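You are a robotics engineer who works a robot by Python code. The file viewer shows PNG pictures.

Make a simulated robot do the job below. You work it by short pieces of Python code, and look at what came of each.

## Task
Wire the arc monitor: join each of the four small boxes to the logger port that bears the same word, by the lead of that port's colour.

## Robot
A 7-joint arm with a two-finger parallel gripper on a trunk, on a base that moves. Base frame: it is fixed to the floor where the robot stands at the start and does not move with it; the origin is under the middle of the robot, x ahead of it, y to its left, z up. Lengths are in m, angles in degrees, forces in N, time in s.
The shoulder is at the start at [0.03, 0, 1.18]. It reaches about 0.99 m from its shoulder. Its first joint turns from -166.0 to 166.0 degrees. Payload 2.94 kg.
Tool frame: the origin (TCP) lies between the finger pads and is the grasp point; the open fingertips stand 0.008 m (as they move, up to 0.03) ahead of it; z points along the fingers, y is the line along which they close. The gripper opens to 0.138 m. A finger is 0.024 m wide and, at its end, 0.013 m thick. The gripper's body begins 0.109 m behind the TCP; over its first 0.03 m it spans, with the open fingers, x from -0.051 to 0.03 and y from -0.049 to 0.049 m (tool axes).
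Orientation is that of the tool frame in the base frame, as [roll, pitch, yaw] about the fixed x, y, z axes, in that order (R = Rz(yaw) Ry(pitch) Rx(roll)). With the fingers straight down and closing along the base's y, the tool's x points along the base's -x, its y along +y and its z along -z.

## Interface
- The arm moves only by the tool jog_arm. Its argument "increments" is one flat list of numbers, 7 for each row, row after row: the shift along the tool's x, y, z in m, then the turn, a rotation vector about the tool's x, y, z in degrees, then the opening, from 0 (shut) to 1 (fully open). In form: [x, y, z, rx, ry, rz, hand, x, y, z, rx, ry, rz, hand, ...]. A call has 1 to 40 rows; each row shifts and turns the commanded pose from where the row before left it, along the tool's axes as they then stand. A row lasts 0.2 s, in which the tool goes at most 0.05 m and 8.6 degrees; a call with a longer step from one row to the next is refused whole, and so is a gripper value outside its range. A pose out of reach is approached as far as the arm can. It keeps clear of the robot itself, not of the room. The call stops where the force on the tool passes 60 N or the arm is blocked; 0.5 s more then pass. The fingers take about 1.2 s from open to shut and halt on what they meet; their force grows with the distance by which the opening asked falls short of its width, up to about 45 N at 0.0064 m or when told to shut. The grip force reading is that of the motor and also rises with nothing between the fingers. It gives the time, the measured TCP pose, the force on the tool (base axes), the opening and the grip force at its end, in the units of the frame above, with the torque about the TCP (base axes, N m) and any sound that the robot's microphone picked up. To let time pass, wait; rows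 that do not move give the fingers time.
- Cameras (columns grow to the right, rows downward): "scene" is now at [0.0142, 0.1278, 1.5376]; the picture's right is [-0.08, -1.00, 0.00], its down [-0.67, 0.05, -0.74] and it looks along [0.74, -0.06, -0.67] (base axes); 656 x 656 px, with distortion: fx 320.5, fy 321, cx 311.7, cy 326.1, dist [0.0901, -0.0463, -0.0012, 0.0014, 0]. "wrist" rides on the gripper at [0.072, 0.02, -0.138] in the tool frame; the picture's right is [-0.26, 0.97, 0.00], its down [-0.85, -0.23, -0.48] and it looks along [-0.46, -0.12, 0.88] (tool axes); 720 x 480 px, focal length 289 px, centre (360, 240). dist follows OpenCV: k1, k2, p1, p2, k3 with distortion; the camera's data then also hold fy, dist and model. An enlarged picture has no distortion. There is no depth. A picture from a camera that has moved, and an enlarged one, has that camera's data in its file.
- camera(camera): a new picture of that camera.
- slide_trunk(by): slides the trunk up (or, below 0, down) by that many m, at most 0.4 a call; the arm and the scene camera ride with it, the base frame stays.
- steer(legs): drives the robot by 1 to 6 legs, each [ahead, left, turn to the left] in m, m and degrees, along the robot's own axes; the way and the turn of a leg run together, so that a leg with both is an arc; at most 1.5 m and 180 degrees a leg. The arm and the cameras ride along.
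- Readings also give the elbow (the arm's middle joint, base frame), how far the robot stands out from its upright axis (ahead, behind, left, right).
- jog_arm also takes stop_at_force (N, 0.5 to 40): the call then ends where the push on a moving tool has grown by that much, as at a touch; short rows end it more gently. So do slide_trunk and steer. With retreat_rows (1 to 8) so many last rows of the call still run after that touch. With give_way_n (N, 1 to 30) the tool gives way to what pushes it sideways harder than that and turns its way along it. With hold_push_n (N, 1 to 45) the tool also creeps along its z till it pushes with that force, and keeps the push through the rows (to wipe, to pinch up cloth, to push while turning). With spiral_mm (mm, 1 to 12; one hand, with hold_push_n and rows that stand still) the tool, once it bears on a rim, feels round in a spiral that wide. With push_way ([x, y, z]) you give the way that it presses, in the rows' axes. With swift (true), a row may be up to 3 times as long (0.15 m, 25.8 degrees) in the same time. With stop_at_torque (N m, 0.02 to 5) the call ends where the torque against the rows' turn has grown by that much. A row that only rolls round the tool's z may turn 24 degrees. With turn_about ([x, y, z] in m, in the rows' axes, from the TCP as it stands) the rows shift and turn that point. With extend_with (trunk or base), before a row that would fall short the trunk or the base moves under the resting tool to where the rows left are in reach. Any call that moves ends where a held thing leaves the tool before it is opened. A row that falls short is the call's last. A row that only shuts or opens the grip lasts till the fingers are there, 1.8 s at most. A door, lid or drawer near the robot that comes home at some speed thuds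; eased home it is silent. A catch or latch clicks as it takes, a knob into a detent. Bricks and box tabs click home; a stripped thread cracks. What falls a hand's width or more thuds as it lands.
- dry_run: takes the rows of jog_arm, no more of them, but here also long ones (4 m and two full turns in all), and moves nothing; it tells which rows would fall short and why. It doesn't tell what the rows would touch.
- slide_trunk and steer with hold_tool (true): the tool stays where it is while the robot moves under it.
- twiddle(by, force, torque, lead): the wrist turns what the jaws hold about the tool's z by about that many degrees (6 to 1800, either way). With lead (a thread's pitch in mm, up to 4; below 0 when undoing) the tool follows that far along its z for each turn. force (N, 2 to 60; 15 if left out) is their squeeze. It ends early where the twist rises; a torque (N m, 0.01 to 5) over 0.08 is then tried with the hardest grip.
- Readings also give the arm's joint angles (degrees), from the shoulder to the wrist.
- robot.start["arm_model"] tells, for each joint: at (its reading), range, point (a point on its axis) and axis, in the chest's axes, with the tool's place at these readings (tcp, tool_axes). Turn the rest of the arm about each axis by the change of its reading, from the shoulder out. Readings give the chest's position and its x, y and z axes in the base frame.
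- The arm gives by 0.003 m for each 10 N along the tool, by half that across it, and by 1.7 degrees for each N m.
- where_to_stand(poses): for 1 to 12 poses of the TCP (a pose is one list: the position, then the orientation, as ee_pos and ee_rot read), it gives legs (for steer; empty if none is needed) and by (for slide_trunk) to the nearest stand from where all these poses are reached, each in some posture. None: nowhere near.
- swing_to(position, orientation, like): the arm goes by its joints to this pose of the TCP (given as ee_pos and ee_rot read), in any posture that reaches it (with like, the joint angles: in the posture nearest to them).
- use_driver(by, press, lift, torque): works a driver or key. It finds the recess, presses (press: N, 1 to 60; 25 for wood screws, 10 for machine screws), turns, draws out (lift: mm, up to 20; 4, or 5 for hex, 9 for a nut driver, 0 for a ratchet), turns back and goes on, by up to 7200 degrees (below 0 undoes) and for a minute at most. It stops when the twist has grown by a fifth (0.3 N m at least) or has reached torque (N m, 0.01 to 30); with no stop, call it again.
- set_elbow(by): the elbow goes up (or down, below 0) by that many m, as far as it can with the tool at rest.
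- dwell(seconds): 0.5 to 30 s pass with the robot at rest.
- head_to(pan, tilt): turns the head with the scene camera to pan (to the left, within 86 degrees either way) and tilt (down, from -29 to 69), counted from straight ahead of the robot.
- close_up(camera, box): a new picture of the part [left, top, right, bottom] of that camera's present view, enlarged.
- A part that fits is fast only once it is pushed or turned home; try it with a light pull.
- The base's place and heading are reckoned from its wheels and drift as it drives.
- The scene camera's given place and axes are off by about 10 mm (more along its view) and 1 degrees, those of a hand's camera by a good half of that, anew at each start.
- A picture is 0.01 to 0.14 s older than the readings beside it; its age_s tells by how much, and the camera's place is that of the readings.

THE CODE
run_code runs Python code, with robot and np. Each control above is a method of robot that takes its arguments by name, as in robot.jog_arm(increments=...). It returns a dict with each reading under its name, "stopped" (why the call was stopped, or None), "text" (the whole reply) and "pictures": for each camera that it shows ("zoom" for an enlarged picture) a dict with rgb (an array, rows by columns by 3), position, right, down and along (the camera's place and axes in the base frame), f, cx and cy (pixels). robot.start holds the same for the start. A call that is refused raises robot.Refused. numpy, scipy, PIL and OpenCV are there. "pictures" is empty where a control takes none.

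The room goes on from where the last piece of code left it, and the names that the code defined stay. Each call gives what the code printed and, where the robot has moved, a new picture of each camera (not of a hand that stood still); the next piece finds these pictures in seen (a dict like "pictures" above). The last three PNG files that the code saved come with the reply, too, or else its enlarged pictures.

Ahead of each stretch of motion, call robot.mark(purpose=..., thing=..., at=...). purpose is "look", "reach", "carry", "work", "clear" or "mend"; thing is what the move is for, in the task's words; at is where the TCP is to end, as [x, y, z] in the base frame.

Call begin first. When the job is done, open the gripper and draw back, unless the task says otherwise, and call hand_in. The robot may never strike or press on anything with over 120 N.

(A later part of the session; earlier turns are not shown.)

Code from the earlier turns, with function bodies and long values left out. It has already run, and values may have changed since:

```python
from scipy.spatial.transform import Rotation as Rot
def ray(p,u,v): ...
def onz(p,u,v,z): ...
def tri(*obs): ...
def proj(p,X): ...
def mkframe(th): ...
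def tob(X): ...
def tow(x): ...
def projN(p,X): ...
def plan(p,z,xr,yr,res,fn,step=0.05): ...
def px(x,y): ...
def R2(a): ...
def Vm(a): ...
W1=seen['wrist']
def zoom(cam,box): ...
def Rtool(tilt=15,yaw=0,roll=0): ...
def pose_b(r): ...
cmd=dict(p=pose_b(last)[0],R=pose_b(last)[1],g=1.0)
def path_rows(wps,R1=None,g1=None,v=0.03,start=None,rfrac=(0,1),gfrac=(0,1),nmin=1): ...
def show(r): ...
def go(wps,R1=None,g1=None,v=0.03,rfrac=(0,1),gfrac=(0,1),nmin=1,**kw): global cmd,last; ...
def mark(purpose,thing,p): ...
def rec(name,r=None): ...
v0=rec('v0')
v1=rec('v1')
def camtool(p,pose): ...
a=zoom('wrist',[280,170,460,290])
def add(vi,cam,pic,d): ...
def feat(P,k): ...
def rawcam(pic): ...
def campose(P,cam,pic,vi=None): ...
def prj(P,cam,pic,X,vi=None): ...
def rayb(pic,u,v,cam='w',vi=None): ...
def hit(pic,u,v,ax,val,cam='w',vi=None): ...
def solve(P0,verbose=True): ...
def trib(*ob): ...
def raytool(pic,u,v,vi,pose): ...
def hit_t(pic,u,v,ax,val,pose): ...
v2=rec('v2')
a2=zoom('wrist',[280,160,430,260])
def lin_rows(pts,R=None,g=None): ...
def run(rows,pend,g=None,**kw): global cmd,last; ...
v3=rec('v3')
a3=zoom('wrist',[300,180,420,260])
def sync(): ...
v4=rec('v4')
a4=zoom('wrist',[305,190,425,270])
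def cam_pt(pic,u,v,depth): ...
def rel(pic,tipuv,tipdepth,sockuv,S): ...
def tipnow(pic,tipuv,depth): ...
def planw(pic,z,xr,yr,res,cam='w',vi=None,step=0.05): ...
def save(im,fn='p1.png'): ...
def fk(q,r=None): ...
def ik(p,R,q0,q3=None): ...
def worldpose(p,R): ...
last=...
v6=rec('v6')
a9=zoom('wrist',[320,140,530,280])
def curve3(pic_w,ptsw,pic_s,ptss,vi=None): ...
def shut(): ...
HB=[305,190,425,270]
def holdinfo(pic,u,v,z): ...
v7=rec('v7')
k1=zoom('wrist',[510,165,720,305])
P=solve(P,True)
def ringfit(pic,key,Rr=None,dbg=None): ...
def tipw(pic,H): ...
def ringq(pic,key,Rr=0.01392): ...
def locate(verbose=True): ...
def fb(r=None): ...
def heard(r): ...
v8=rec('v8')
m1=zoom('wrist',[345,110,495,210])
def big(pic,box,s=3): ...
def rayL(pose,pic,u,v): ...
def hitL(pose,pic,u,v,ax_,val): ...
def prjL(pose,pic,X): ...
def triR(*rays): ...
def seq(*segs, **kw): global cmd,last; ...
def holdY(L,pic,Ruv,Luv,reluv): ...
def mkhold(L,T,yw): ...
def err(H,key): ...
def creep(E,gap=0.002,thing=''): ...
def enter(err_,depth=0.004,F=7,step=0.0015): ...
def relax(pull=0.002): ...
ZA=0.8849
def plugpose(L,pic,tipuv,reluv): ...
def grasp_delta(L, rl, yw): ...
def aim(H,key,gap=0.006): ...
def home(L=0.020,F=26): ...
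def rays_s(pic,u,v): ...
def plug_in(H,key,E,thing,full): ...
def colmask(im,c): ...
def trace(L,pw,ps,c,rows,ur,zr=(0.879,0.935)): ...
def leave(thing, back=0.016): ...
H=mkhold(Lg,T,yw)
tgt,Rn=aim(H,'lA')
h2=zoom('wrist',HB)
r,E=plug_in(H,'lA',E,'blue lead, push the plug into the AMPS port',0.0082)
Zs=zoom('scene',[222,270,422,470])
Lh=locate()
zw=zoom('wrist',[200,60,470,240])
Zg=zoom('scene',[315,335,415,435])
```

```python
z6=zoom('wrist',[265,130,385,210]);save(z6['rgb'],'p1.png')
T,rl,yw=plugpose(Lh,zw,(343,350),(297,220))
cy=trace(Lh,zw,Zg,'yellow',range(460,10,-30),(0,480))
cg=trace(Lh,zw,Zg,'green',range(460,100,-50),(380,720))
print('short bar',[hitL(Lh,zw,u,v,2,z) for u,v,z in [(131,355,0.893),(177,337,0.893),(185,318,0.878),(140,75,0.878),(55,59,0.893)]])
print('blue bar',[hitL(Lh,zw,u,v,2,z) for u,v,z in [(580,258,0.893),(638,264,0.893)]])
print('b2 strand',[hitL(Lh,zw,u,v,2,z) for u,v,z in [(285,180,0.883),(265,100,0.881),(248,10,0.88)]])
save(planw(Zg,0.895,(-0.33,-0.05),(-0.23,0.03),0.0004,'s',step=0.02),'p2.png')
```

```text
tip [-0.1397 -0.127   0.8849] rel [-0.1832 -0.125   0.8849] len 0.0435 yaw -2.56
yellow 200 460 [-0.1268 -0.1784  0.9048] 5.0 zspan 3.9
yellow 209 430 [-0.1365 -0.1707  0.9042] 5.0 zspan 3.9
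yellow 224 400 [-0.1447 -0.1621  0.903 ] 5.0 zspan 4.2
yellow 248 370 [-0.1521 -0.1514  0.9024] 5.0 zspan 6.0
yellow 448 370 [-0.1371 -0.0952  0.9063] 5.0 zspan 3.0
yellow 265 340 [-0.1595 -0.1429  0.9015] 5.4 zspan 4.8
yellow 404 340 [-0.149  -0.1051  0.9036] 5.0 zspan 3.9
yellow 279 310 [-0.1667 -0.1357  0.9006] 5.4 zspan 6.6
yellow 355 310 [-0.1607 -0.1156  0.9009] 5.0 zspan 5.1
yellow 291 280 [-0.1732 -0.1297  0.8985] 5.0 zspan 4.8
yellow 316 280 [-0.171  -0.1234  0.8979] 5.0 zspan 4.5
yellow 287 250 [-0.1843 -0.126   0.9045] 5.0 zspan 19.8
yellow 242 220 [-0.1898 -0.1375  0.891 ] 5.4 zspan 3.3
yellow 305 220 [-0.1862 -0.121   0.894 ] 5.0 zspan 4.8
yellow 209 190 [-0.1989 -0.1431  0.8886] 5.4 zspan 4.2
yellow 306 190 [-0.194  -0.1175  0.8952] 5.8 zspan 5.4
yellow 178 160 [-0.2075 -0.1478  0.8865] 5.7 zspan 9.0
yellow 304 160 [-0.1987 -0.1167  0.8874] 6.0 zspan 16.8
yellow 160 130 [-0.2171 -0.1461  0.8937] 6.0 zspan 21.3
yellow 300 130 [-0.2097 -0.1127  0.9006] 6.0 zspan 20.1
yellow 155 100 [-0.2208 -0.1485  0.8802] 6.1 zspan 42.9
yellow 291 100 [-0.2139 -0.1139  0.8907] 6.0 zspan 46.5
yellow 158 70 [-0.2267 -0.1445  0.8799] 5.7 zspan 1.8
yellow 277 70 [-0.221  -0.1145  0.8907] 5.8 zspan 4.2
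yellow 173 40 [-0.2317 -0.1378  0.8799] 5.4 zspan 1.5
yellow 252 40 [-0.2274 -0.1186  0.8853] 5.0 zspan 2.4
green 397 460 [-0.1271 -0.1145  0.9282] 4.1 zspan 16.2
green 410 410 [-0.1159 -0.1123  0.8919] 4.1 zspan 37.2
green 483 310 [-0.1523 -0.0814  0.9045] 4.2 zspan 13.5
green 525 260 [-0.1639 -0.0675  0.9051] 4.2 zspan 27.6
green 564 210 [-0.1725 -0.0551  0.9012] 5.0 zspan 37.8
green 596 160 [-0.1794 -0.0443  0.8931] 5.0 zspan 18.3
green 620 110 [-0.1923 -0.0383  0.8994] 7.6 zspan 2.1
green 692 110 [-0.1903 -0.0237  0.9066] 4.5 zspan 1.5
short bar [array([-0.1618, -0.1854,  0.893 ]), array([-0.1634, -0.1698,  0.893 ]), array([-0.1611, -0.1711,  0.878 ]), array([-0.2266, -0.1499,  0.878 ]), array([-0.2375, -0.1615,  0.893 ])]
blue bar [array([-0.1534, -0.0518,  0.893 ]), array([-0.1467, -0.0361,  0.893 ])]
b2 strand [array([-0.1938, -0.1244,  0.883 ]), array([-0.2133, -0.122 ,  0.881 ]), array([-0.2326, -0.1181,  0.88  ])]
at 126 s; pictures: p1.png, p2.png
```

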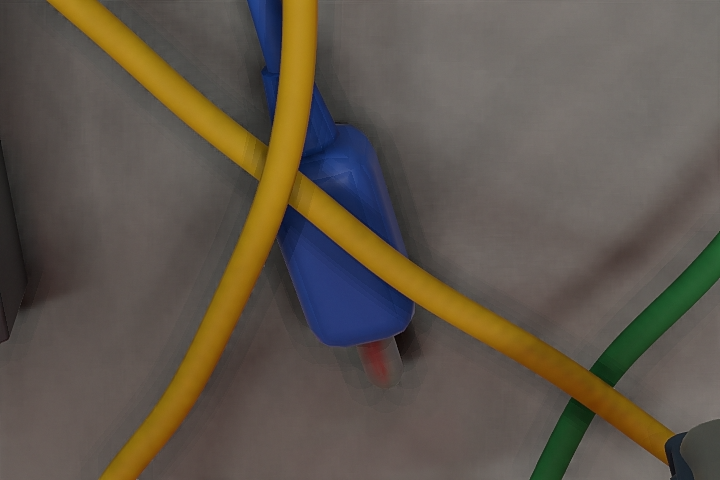

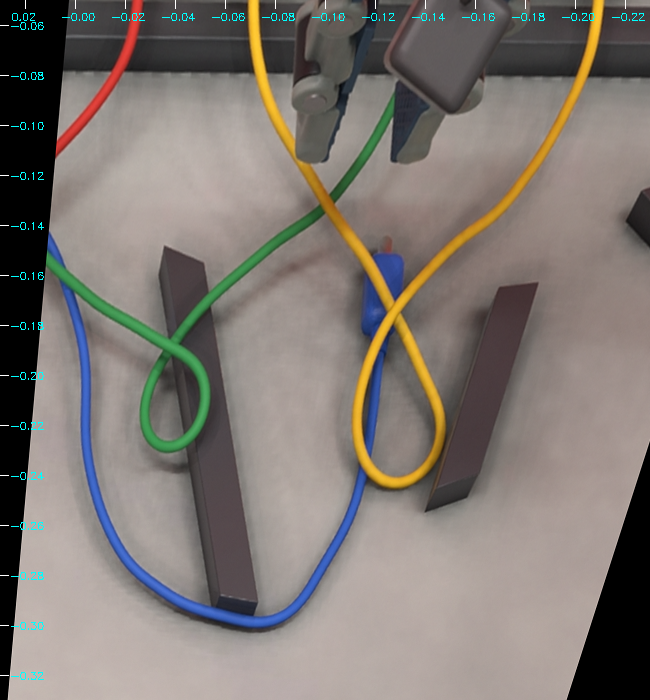

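```python
T=hitL(Lh,z6,383,374,2,ZA);bf=hitL(Lh,z6,368,335,2,0.891);rr_=hitL(Lh,z6,277,72,2,ZA);print(T,bf,rr_)
yw=np.degrees(np.arctan2(T[1]-rr_[1],T[0]-rr_[0]));print(yw)
# model-frame TCP now, from the located camera
def tcp_model(L):
    o,Rc=L;R=Rc@RCT.T;return o-R@OCT,R
pg_,Rg_=pose_b(last)
cs=[(campose(P,'w',p_),v_['pose']) for p_,v_ in [(W1,v0),(a,v1),(a2,v2),(a3,v3),(a4,v4),(a9,v6),(k1,v7),(m1,v8)]]
OCT=np.mean([R_.T@(o-p_) for (o,Rc),(p_,R_) in cs],0);RCT=Rot.from_matrix([R_.T@Rc for (o,Rc),(p_,R_) in cs]).mean().as_matrix();print(OCT)
print(tcp_model(Lh)[0],pg_)
u_=np.array([np.cos(np.radians(yw)),np.sin(np.radians(yw)),0])
gp=T-0.0317*u_;gp[2]=0.911;print(gp)
cmd['p']=tcp_model(Lh)[0]
w1=np.array([gp[0]-0.007,-0.094,0.9258])
r=go([w1+[0.002,0,0.025],w1],Rtool(0,yw),0.0,v=0.012,rfrac=(0,0.6),gfrac=(0,0.3))
L2=locate();print(tcp_model(L2)[0])
h0=zoom('wrist',[270,150,450,270]);Zg=zoom('scene',[325,335,405,415]);save(h0['rgb'],'p1.png');save(Zg['rgb'],'p2.png')
```

```text
[-0.1387 -0.1272  0.8849] [-0.1488 -0.1256  0.891 ] [-0.1836 -0.125   0.8849]
-2.7141431963332634
[ 0.073   0.0205 -0.1407]
[-0.1578 -0.0999  0.9746] [-0.1587 -0.1001  0.9745]
[-0.1703 -0.1257  0.911 ]
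t 127.4 pos [-0.1765 -0.0928  0.925 ] dcmd [ 0.8266  1.1874 -0.8   ] drot [-0.   -0.1  -0.09] F [-0.4  0.4 -0.9] T [-0.01  0.02 -0.01] w 0.0 ff 33.1 stop None
locate [('lA', 97), ('lG', 97), ('lV', 99), ('bG', 47)] dx mm [0.5  0.68 0.95] deg [ 0.15 -0.18 -0.03] sd [0.47 0.51 0.58] res [-0.2  0.2  0.2  0.1  0.4 -0.2 -0.4 -0.1]
[-0.1754 -0.0932  0.9253]
at 127 s; pictures: scene, wrist, p1.png, p2.png
```

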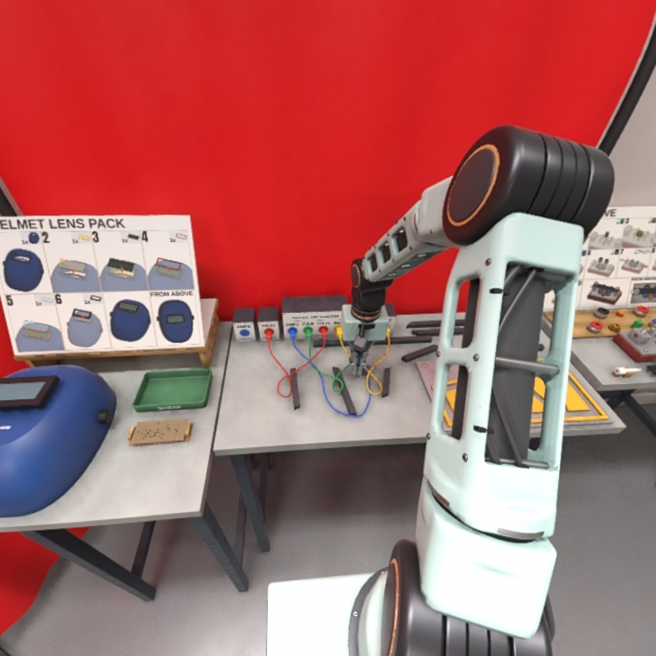

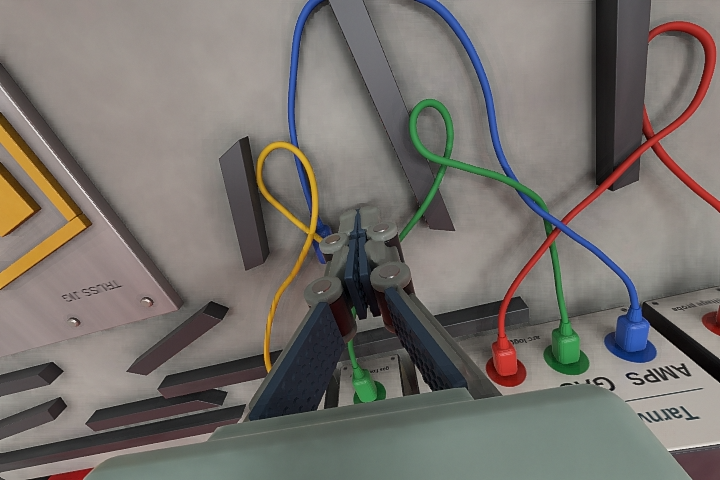

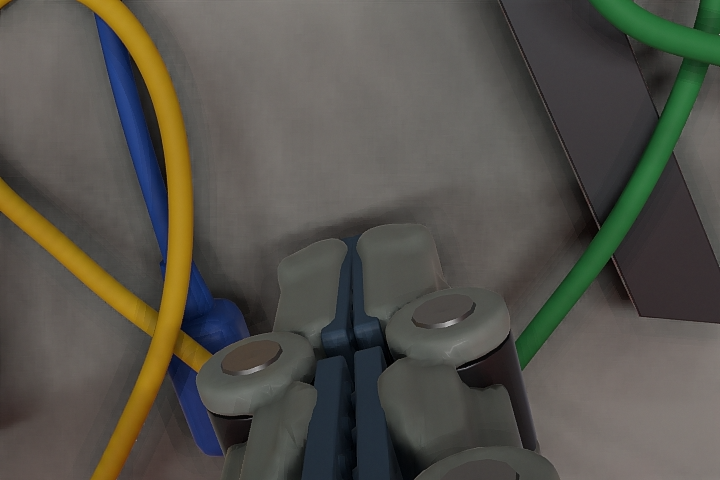

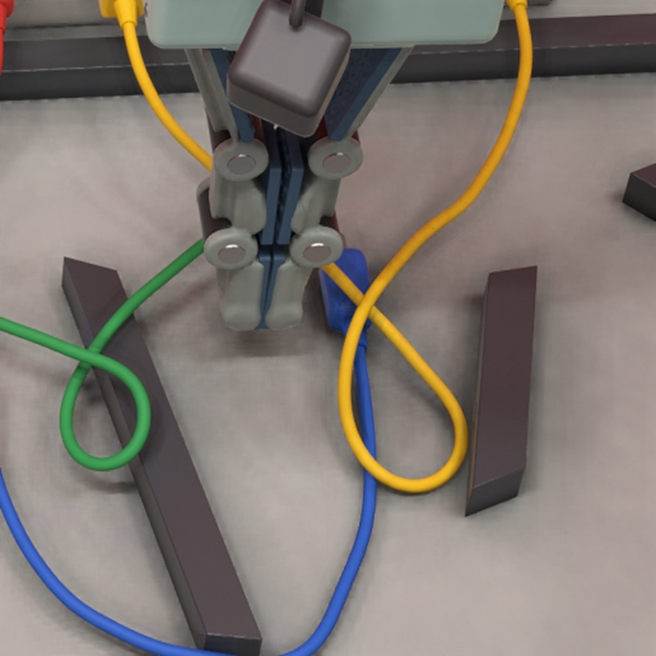

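```python
cmd['p']=tcp_model(L2)[0]
w2=np.array([gp[0]-0.001,gp[1]-0.0005,0.9256])
r=go([[gp[0]-0.002,-0.102,0.9256],w2],None,0.023/0.138,v=0.007,gfrac=(0.25,0.95))
L2=locate();print(tcp_model(L2)[0])
h0=zoom('wrist',[270,150,450,270]);Zg=zoom('scene',[332,335,412,415]);save(h0['rgb'],'p1.png');save(Zg['rgb'],'p2.png')
```

```text
t 129.6 pos [-0.1712 -0.1267  0.9233] dcmd [ 0.0926 -0.5458 -2.3   ] drot [ 0.09 -0.2  -0.09] F [-0.3  0.2  0. ] T [-0.04  0.    0.  ] w 0.0224 ff 0.0 stop None
locate [('lA', 91), ('lG', 96), ('lV', 96), ('bG', 60)] dx mm [0.23 0.18 0.69] deg [ 0.08 -0.11 -0.06] sd [0.44 0.45 0.53] res [-0.1  0.2  0.1  0.   0.3 -0.1 -0.3 -0.1]
[-0.1717 -0.1269  0.9253]
at 130 s; pictures: scene, wrist, p1.png, p2.png
```

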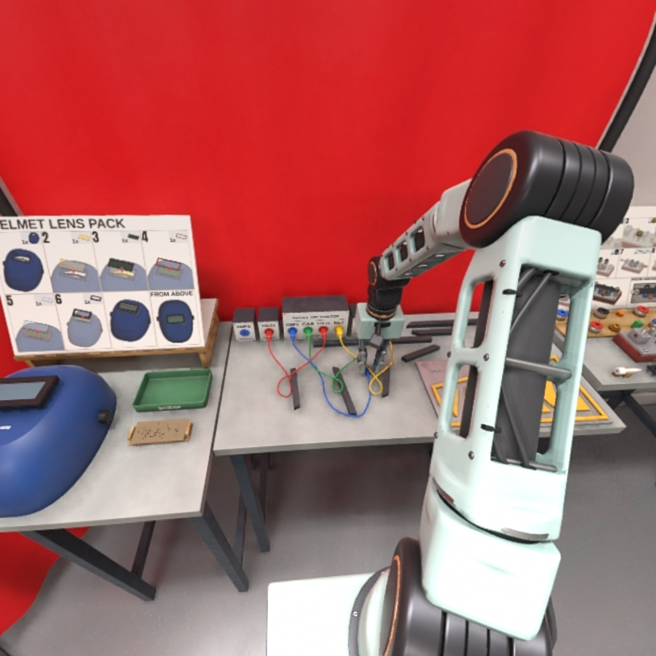

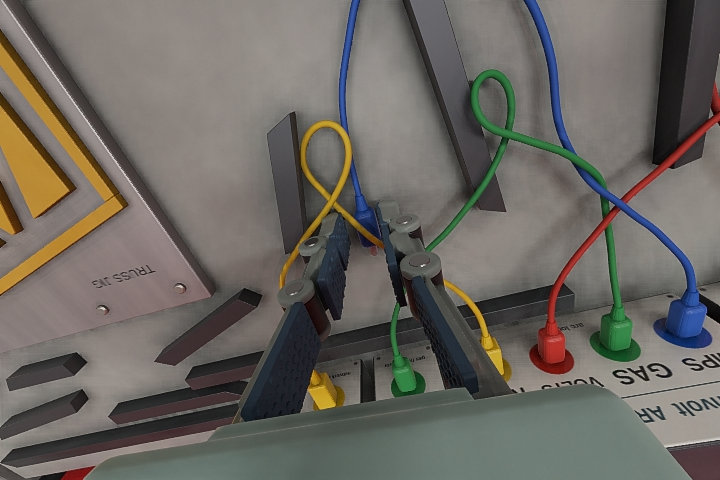

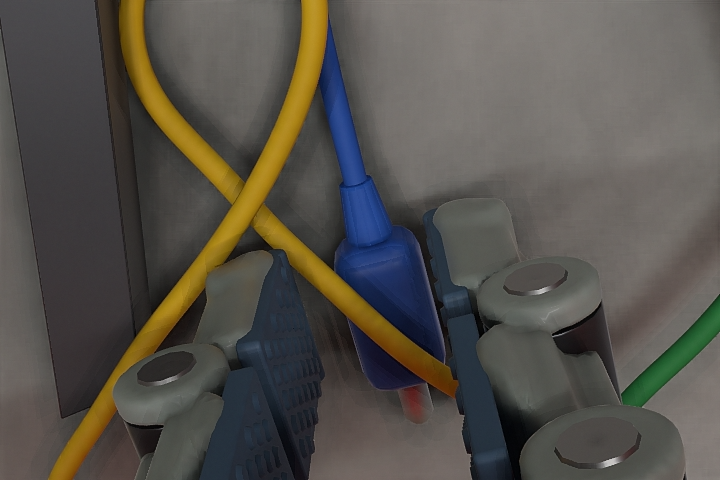

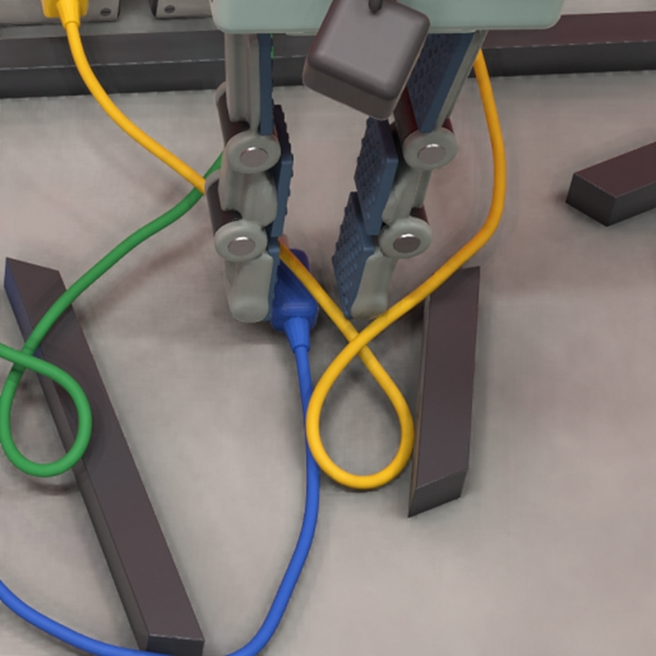

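```python
T,rl,yw2=plugpose(L2,h0,(417,413),(356,183))
cmd['p']=tcp_model(L2)[0];p0=cmd['p'].copy()
mark('mend','yellow lead, move it off the blue plug',[-0.131,-0.128,0.9125])
r=go([p0+[-0.002,0.006,0.011],[-0.176,-0.098,0.934],[-0.176,-0.094,0.922],[-0.172,-0.094,0.913]],None,0.001/0.138,v=0.012,gfrac=(0.15,0.5))
L2=locate();print(tcp_model(L2)[0])
h0=zoom('wrist',[270,150,450,270]);Zg=zoom('scene',[325,335,405,415]);save(h0['rgb'],'p1.png');save(Zg['rgb'],'p2.png')
```

```text
tip [-0.1387 -0.1274  0.8849] rel [-0.1838 -0.1243  0.8849] len 0.0453 yaw -3.9
t 131.4 pos [-0.1726 -0.0944  0.9125] dcmd [-0.6128 -0.3863 -0.5   ] drot [ 0.09 -0.2  -0.09] F [-0.4 -0.2  0.2] T [-0.01 -0.    0.  ] w 0.0003 ff 35.3 stop None
locate [('lA', 99), ('lG', 74), ('lV', 61)] dx mm [ 0.98 -0.24  0.9 ] deg [ 0.02 -0.22 -0.1 ] sd [0.62 0.5  0.66] res [-0.1  0.2  0.1 -0.   0.1  0.1]
[-0.1722 -0.0942  0.9131]
at 131 s; pictures: scene, wrist, p1.png, p2.png
```

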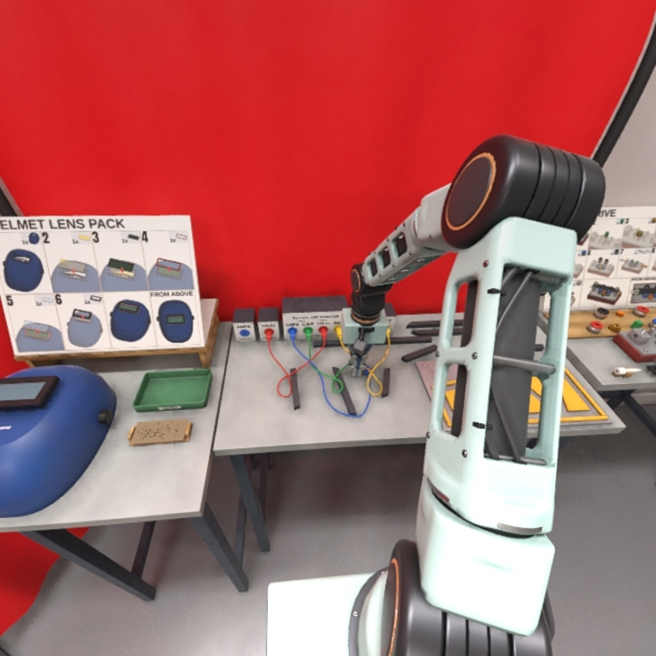

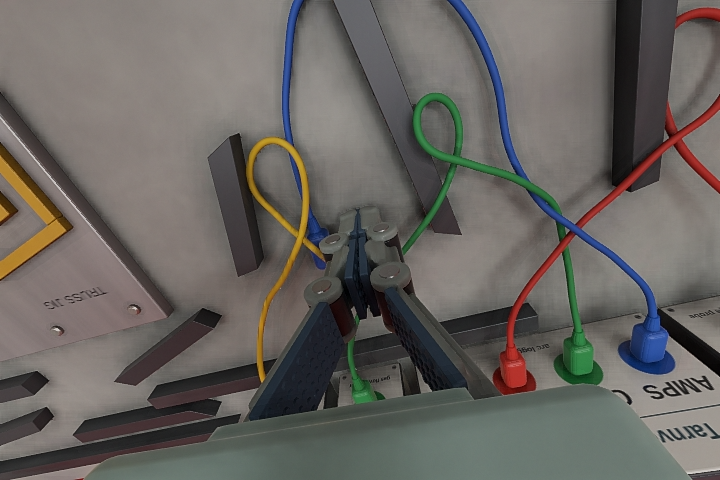

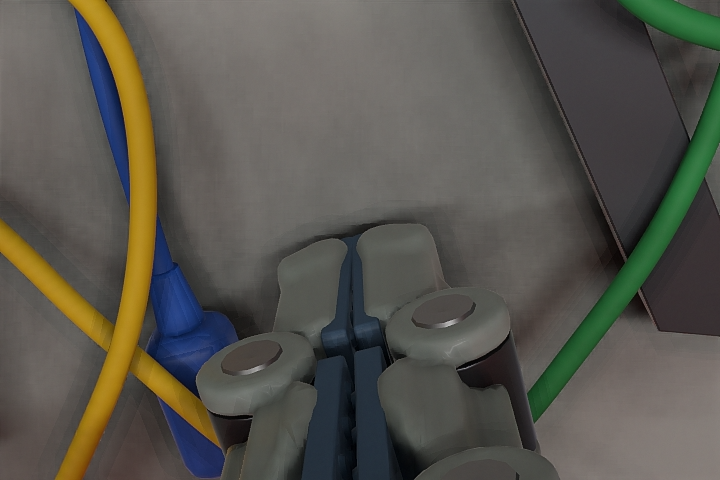

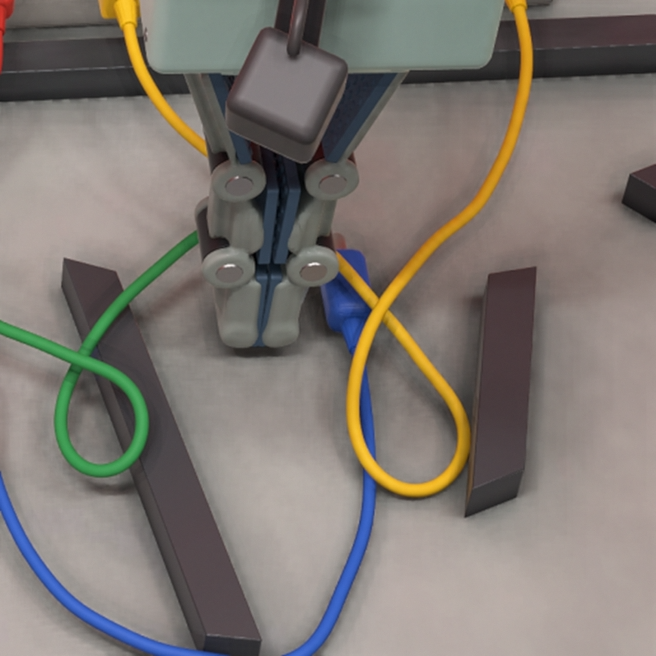

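```python
cmd['p']=tcp_model(L2)[0]
r=go([[-0.145,-0.101,0.913],[-0.1305,-0.110,0.913],[-0.129,-0.128,0.913]],Rtool(0,-3.3),0.023/0.138,v=0.006,gfrac=(0.68,1.0),stop_at_force=6)
L2=locate();print(tcp_model(L2)[0])
h0=zoom('wrist',[270,130,450,250]);Zg=zoom('scene',[330,325,420,415]);save(h0['rgb'],'p1.png');save(Zg['rgb'],'p2.png')
```

```text
t 135.0 pos [-0.1296 -0.1275  0.9132] dcmd [-0.5866  0.5171  0.2   ] drot [-0.2   0.01  0.3 ] F [-0.1  1.6  0.2] T [0.01 0.   0.03] w 0.0258 ff 0.0 stop None
locate [('lG', 69), ('lV', 90), ('lN', 51), ('bG', 99), ('bN', 58)] dx mm [0.42 0.12 2.17] deg [ 0.07 -0.21 -0.12] sd [0.42 0.42 0.52] res [-0.3  0.3  0.5  0.   0.  -0.2 -0.   0.2 -0.4 -0.3]
[-0.1281 -0.1263  0.9135]
at 135 s; pictures: scene, wrist, p1.png, p2.png
```

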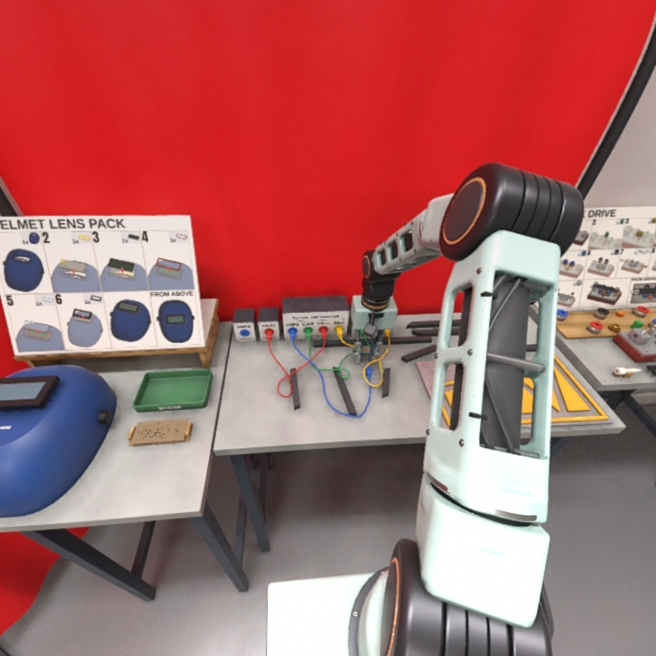

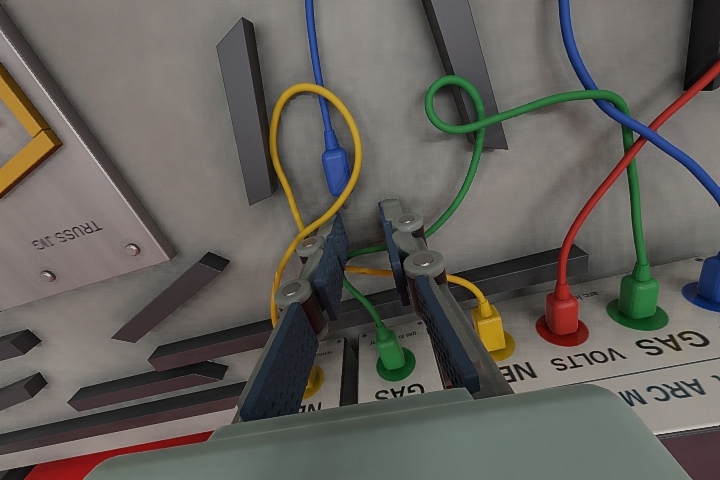

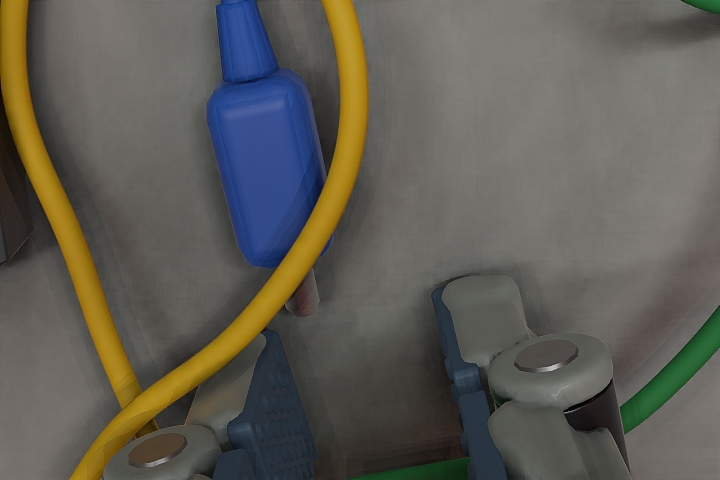

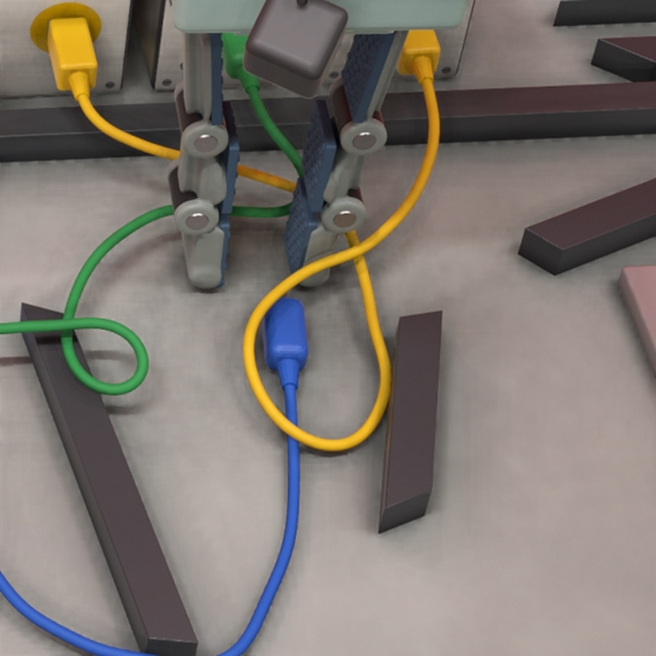

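```python
T,rl,yw2=plugpose(L2,h0,(303,305),(234,2))
u_=np.array([np.cos(np.radians(yw2)),np.sin(np.radians(yw2)),0]);gp=T-0.0317*u_;gp[2]=0.9112;print(gp)
cmd['p']=tcp_model(L2)[0]
print('fingers',[ (L2[0]+ (lambda d_:d_*(0.8815-L2[0][2])/d_[2])(rayL(L2,h0,u,v)[1])).round(4) for u,v in [(270,332),(433,291)]])
mark('reach','blue lead, plug for the AMPS box',gp)
r=go([gp+0.025*u_+[0,0,0.001],gp],None,v=0.006,stop_at_force=6)
L2=locate();print(tcp_model(L2)[0])
h0=zoom('wrist',[270,150,450,270]);Zg=zoom('scene',[330,335,420,425]);save(h0['rgb'],'p1.png');save(Zg['rgb'],'p2.png')
```

```text
tip [-0.1402 -0.1325  0.8849] rel [-0.1853 -0.1266  0.8849] len 0.0455 yaw -7.49
[-0.1716 -0.1284  0.9112]
fingers [array([-0.1363, -0.1397,  0.8815]), array([-0.1348, -0.1127,  0.8815])]
t 137.5 pos [-0.1721 -0.1299  0.9117] dcmd [-0.4487 -1.5434  0.5   ] drot [-0.21 -0.09  0.2 ] F [1.4 0.6 0.1] T [ 0.02 -0.03  0.06] w 0.0232 ff 0.1 stop None
locate [('lG', 90), ('lV', 64)] dx mm [0.44 0.06 0.7 ] deg [ 0.08 -0.13 -0.04] sd [0.65 0.54 0.65] res [ 0.   0.3  0.  -0.2]
[-0.1709 -0.1303  0.912 ]
at 138 s; pictures: scene, wrist, p1.png, p2.png
```

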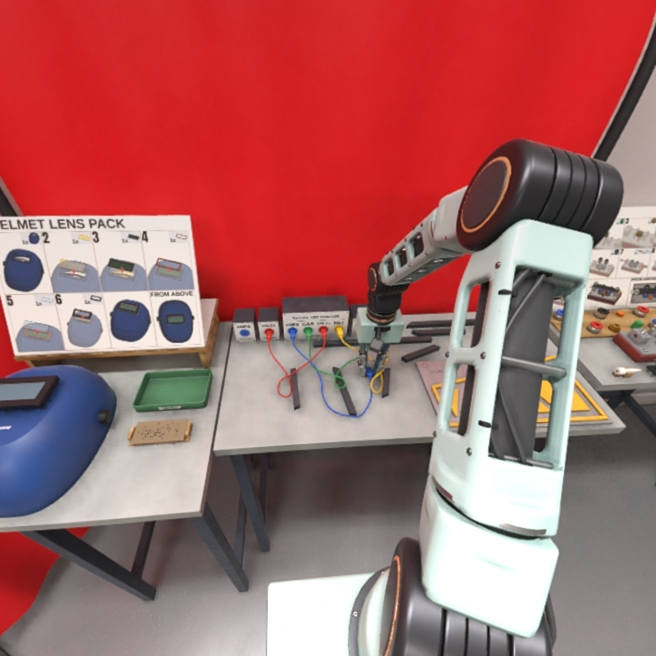

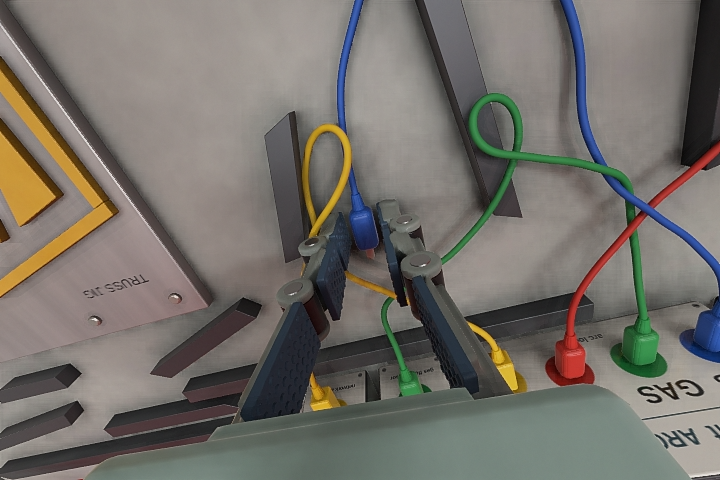

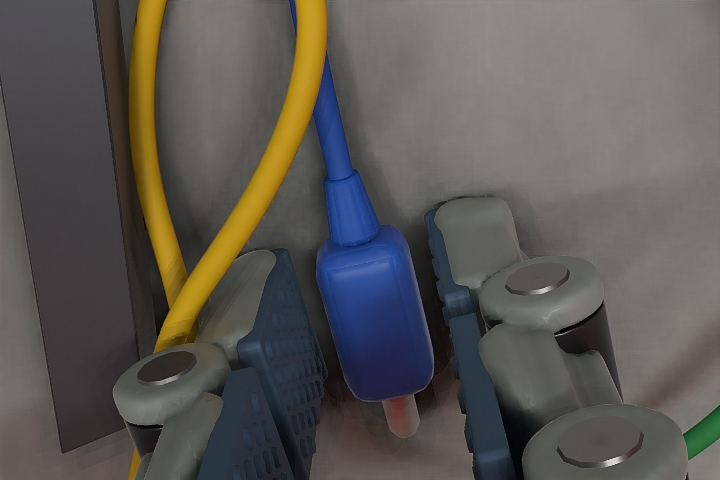

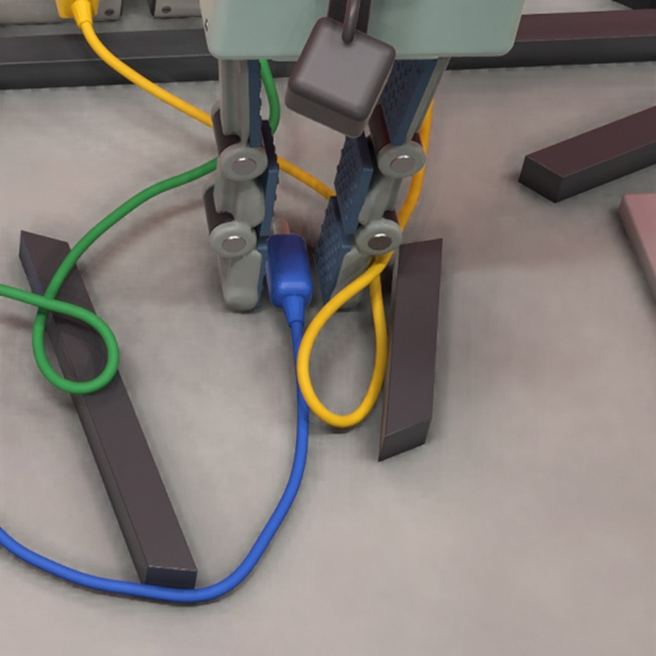

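```python
T,rl,yw2=plugpose(L2,h0,(404,428),(343,177))
fr=hitL(L2,h0,327,374,2,0.8805);print('finger front corner',fr,'tip ahead of it',T[0]-fr[0], 'tip-tcp',T-tcp_model(L2)[0])
if T[0]-fr[0]>0.0125:
    r=shut();h1=zoom('wrist',[305,200,425,280]);Lg=locate();save(h1['rgb'],'p1.png')
```

```text
tip [-0.1436 -0.1323  0.8849] rel [-0.189  -0.1278  0.8849] len 0.0457 yaw -5.63
finger front corner [-0.1553 -0.1422  0.8805] tip ahead of it 0.01171397964075957 tip-tcp [ 0.0273 -0.002  -0.0271]
at 138 s; pictures: none, as the robot has not moved
```

```python
p0=cmd['p'].copy();rows,pe=lin_rows([p0+[-0.002,0,-0.0002],p0+[-0.004,0.0003,-0.0004]]);rows+=[0,0,0,0,0,0,0.0]
r=run(rows,pe);h1=zoom('wrist',[305,200,425,280]);Lg=locate();save(h1['rgb'],'p1.png')
```

```text
t 138.9 pos [-0.1773 -0.1297  0.9095] dcmd [-1.6611 -1.6678 -1.3   ] drot [-0.21 -0.09  0.2 ] F [ 1.6  0.8 -0.7] T [ 0.03 -0.01 -0.01] w 0.015 ff 45.5 stop None
locate [('lG', 89), ('lV', 48)] dx mm [0.33 0.01 1.12] deg [ 0.09 -0.17 -0.02] sd [0.68 0.56 0.74] res [ 0.2  0.1 -0.4  0. ]
at 139 s; pictures: scene, wrist, p1.png
```

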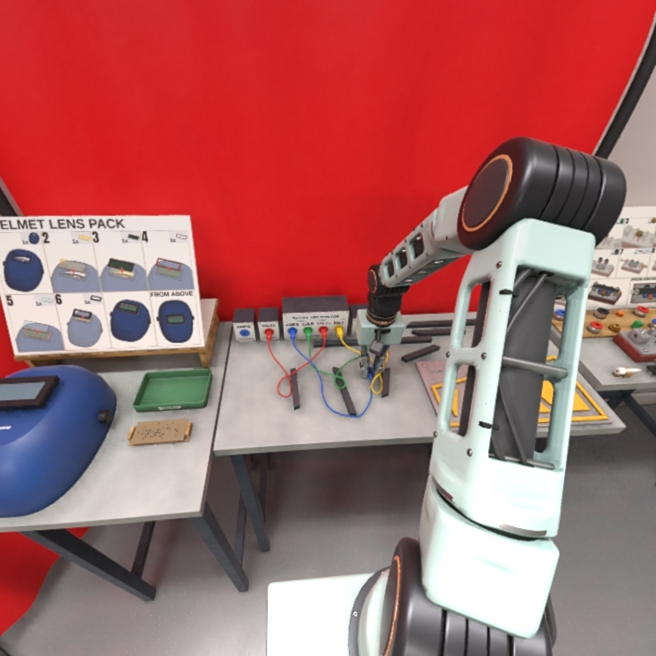

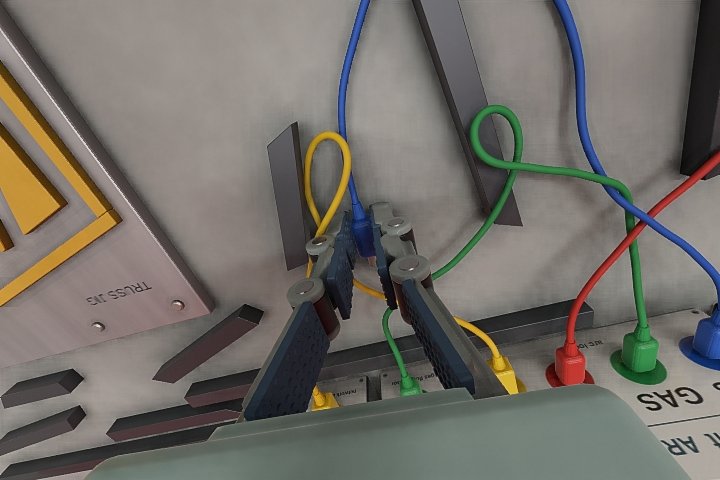

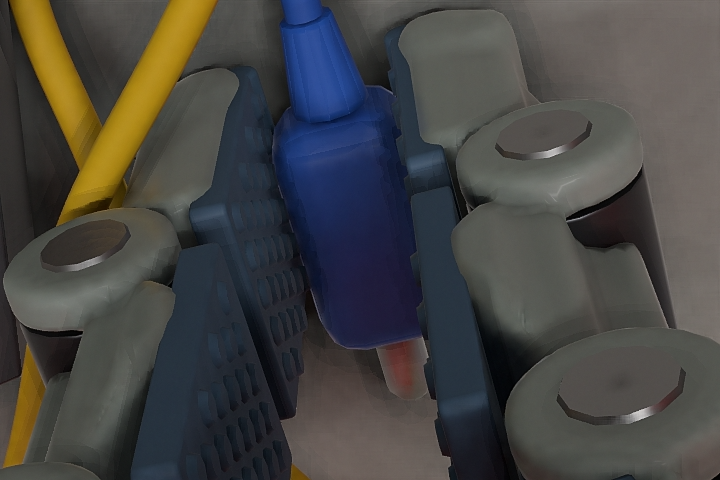

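```python
T,rl,yw=plugpose(Lg,h1,(407,387),(306,19));H=mkhold(Lg,T,yw)
tgt,Rn=aim(H,'bA');print(tgt,H['tool'])
mark('carry','blue lead, plug to the AMPS box',tgt+[0.014,0,0])
sync();p0=cmd['p'].copy()
r=seq(dict(wps=[p0+[-0.010,0.020,0.004],[-0.200,-0.093,0.925],[-0.212,-0.089,0.97]],v=0.014),dict(wps=[[-0.24,-0.075,1.045],[-0.24,-0.02,1.07]],R1=Rn,v=0.028))
Zs=zoom('scene',[222,270,422,470]);save(Zs['rgb'],'p1.png')
```

```text
tip [-0.1434 -0.1315  0.8849] rel [-0.1891 -0.1281  0.8849] len 0.0458 yaw -4.26
[-0.0663  0.1983  0.9402] [-0.0339  0.0002  0.0246]
t 142.5 pos [-0.2378 -0.0185  1.071 ] dcmd [2.1748 1.5339 1.    ] drot [ 0.2   0.3  -0.02] F [ 0.2  0.6 -1.3] T [0.01 0.   0.01] w 0.015 ff 44.8 stop None
at 143 s; pictures: scene, wrist, p1.png
```

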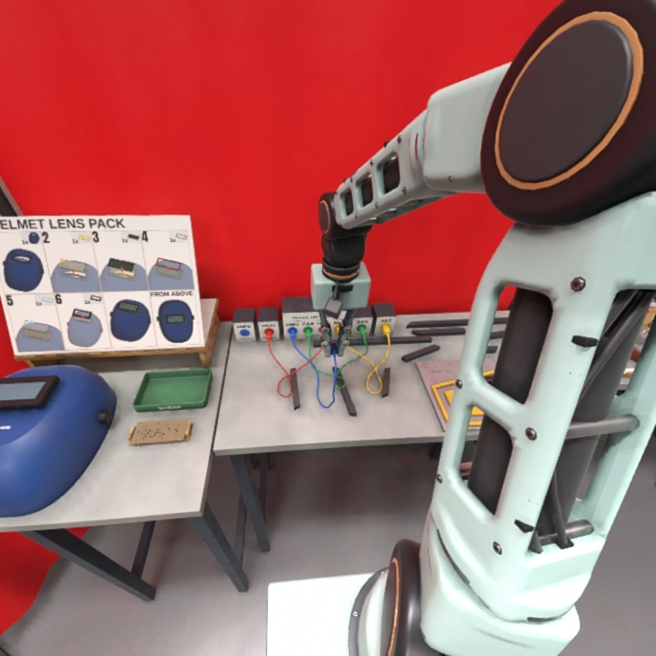

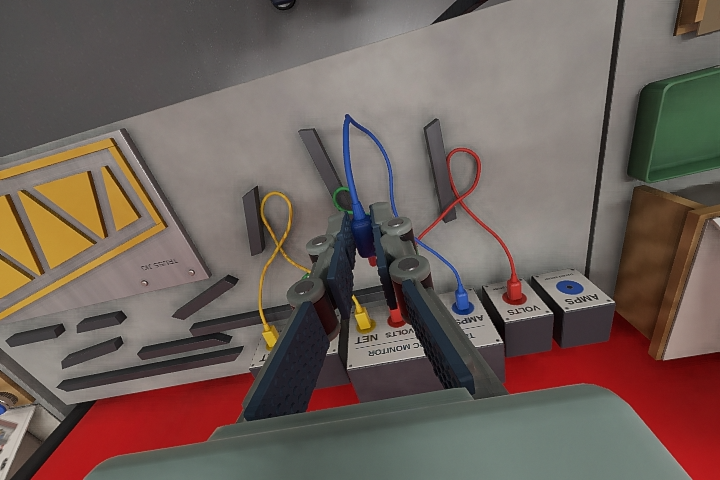

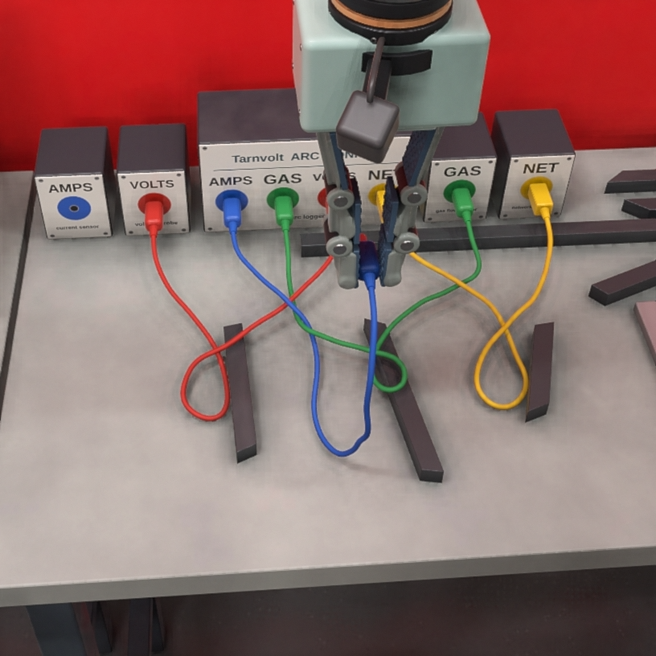

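```python
wps=[[-0.22,0.07,1.065],[-0.16,0.17,1.02],[-0.105,0.196,0.96],tgt+[-0.014,0,0.002],tgt]
rows,_=path_rows(wps+[tgt+[0.025,0,0]],v=0.03);print(robot.dry_run(increments=rows)['text'])
r=go(wps,v=0.025)
print(last['joint angles'])
E=err(H,'bA');h2=zoom('wrist',[305,200,425,280]);Zs=zoom('scene',[190,250,410,470]);save(h2['rgb'],'p1.png');save(Zs['rgb'],'p2.png')
```

```text
every row is in reach
t 146.7 pos [-0.0667  0.1976  0.9403] dcmd [-0.3864 -0.6743  0.0978] drot [ 0.1  -0.1  -0.01] F [-0.2 -1.4 -1.1] T [ 0.01 -0.01  0.02] w 0.015 ff 45.0 stop None
[-11.3, 61.5, 24.6, 56.3, -23.5, 66.3, 33.0]
locate [('bA', 55), ('bV', 60), ('lA', 95), ('lG', 95), ('lV', 91), ('lN', 87)] dx mm [0.52 0.23 0.97] deg [-0.02 -0.12 -0.  ] sd [0.47 0.21 0.46] res [ 0.2 -0.2  0.1  0.5 -0.   0.1 -0.1  0.   0.  -0.1 -0.  -0.1]
err mm [-6.22 -1.54  0.37] yaw -0.77 pitch up 0.15 roll 0.19
at 147 s; pictures: scene, wrist, p1.png, p2.png
```

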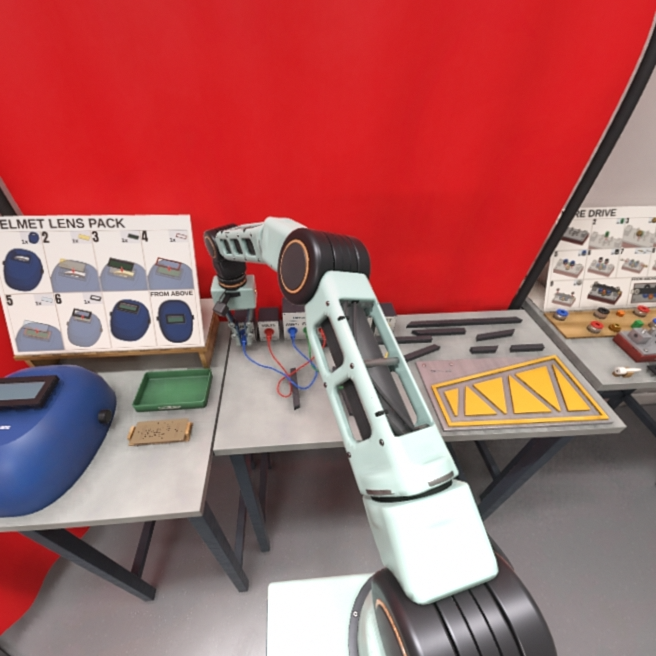

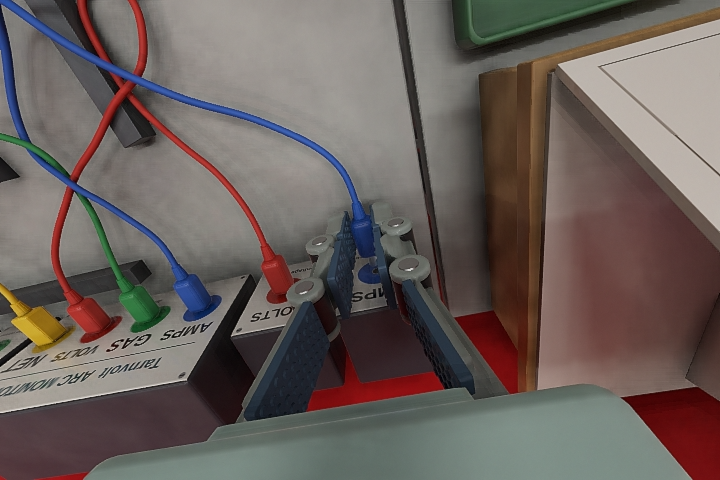

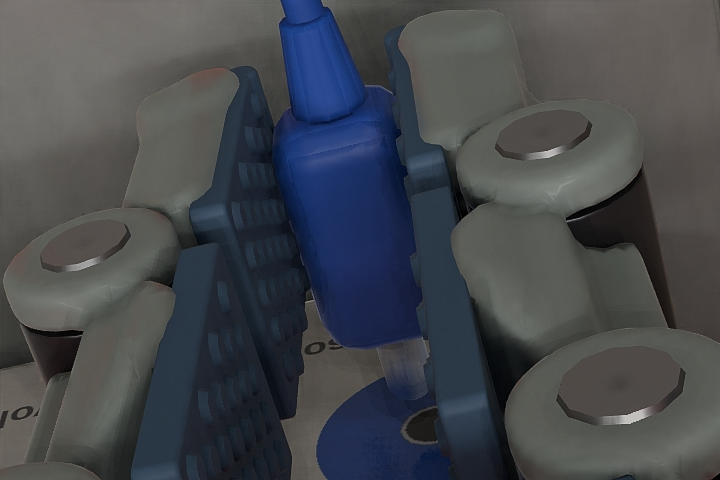

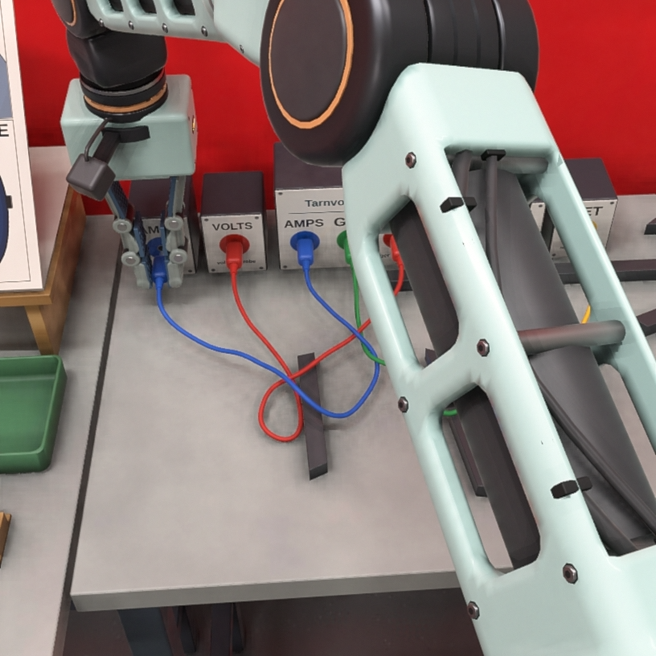

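```python
E[1]+=0.0002
r,E=plug_in(H,'bA',E,'blue lead, push the plug into the AMPS box',0.0082)
```

```text
t 148.5 pos [-0.0593  0.1987  0.9411] dcmd [-4.2417 -0.8933  1.2646] drot [-0.    0.2  -0.01] F [-5.8 -2.1  1.5] T [-0.04  0.11 -0.02] w 0.015 ff 44.7 stop None
locate [('bV', 68), ('lA', 75), ('lG', 69), ('lV', 69), ('lN', 63)] dx mm [ 1.22 -0.04  0.95] deg [ 0.04 -0.18 -0.11] sd [0.61 0.24 0.61] res [ 0.2  0.6  0.1 -0.  -0.2  0.1 -0.2 -0.1  0.1 -0.4]
err mm [ 1.14 -0.55  0.68] yaw -0.86 pitch up 0.03 roll 0.0
t 150.5 pos [-0.0511  0.1992  0.9406] dcmd [-11.6445   0.4186  -0.2354] drot [-0.31  1.4  -0.11] F [-26.4  -5.6   2.9] T [-0.09  0.36 -0.2 ] w 0.015 ff 44.9 stop None
   > heard: snap
locate [('bV', 94), ('lA', 90), ('lG', 89), ('lV', 89), ('lN', 77)] dx mm [ 0.56 -0.57  1.08] deg [-0.06 -0.11 -0.11] sd [0.5  0.19 0.58] res [ 0.1  0.5 -0.  -0.2 -0.2 -0.  -0.2 -0.   0.2 -0.1]
err mm [ 7.88 -0.53  0.66] yaw -0.95 pitch up -1.42 roll -0.16
t 151.5 pos [-0.0532  0.1991  0.9408] dcmd [2.6906 0.1499 0.9646] drot [ 0.1  -0.5  -0.01] F [ 2.9  0.2 -0.2] T [-0.01 -0.07 -0.02] w 0.015 ff 44.9 stop None
locate [('bV', 87), ('lA', 87), ('lG', 83), ('lV', 81), ('lN', 80)] dx mm [0.96 0.91 1.01] deg [ 0.04 -0.15 -0.13] sd [0.55 0.2  0.58] res [ 0.4  0.6  0.1 -0.1 -0.  -0.1 -0.4 -0.   0.  -0.1]
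err mm [ 7.85 -0.63  0.72] yaw -0.84 pitch up 0.42 roll 0.17
at 151 s; pictures: scene, wrist, p1.png, p2.png
```

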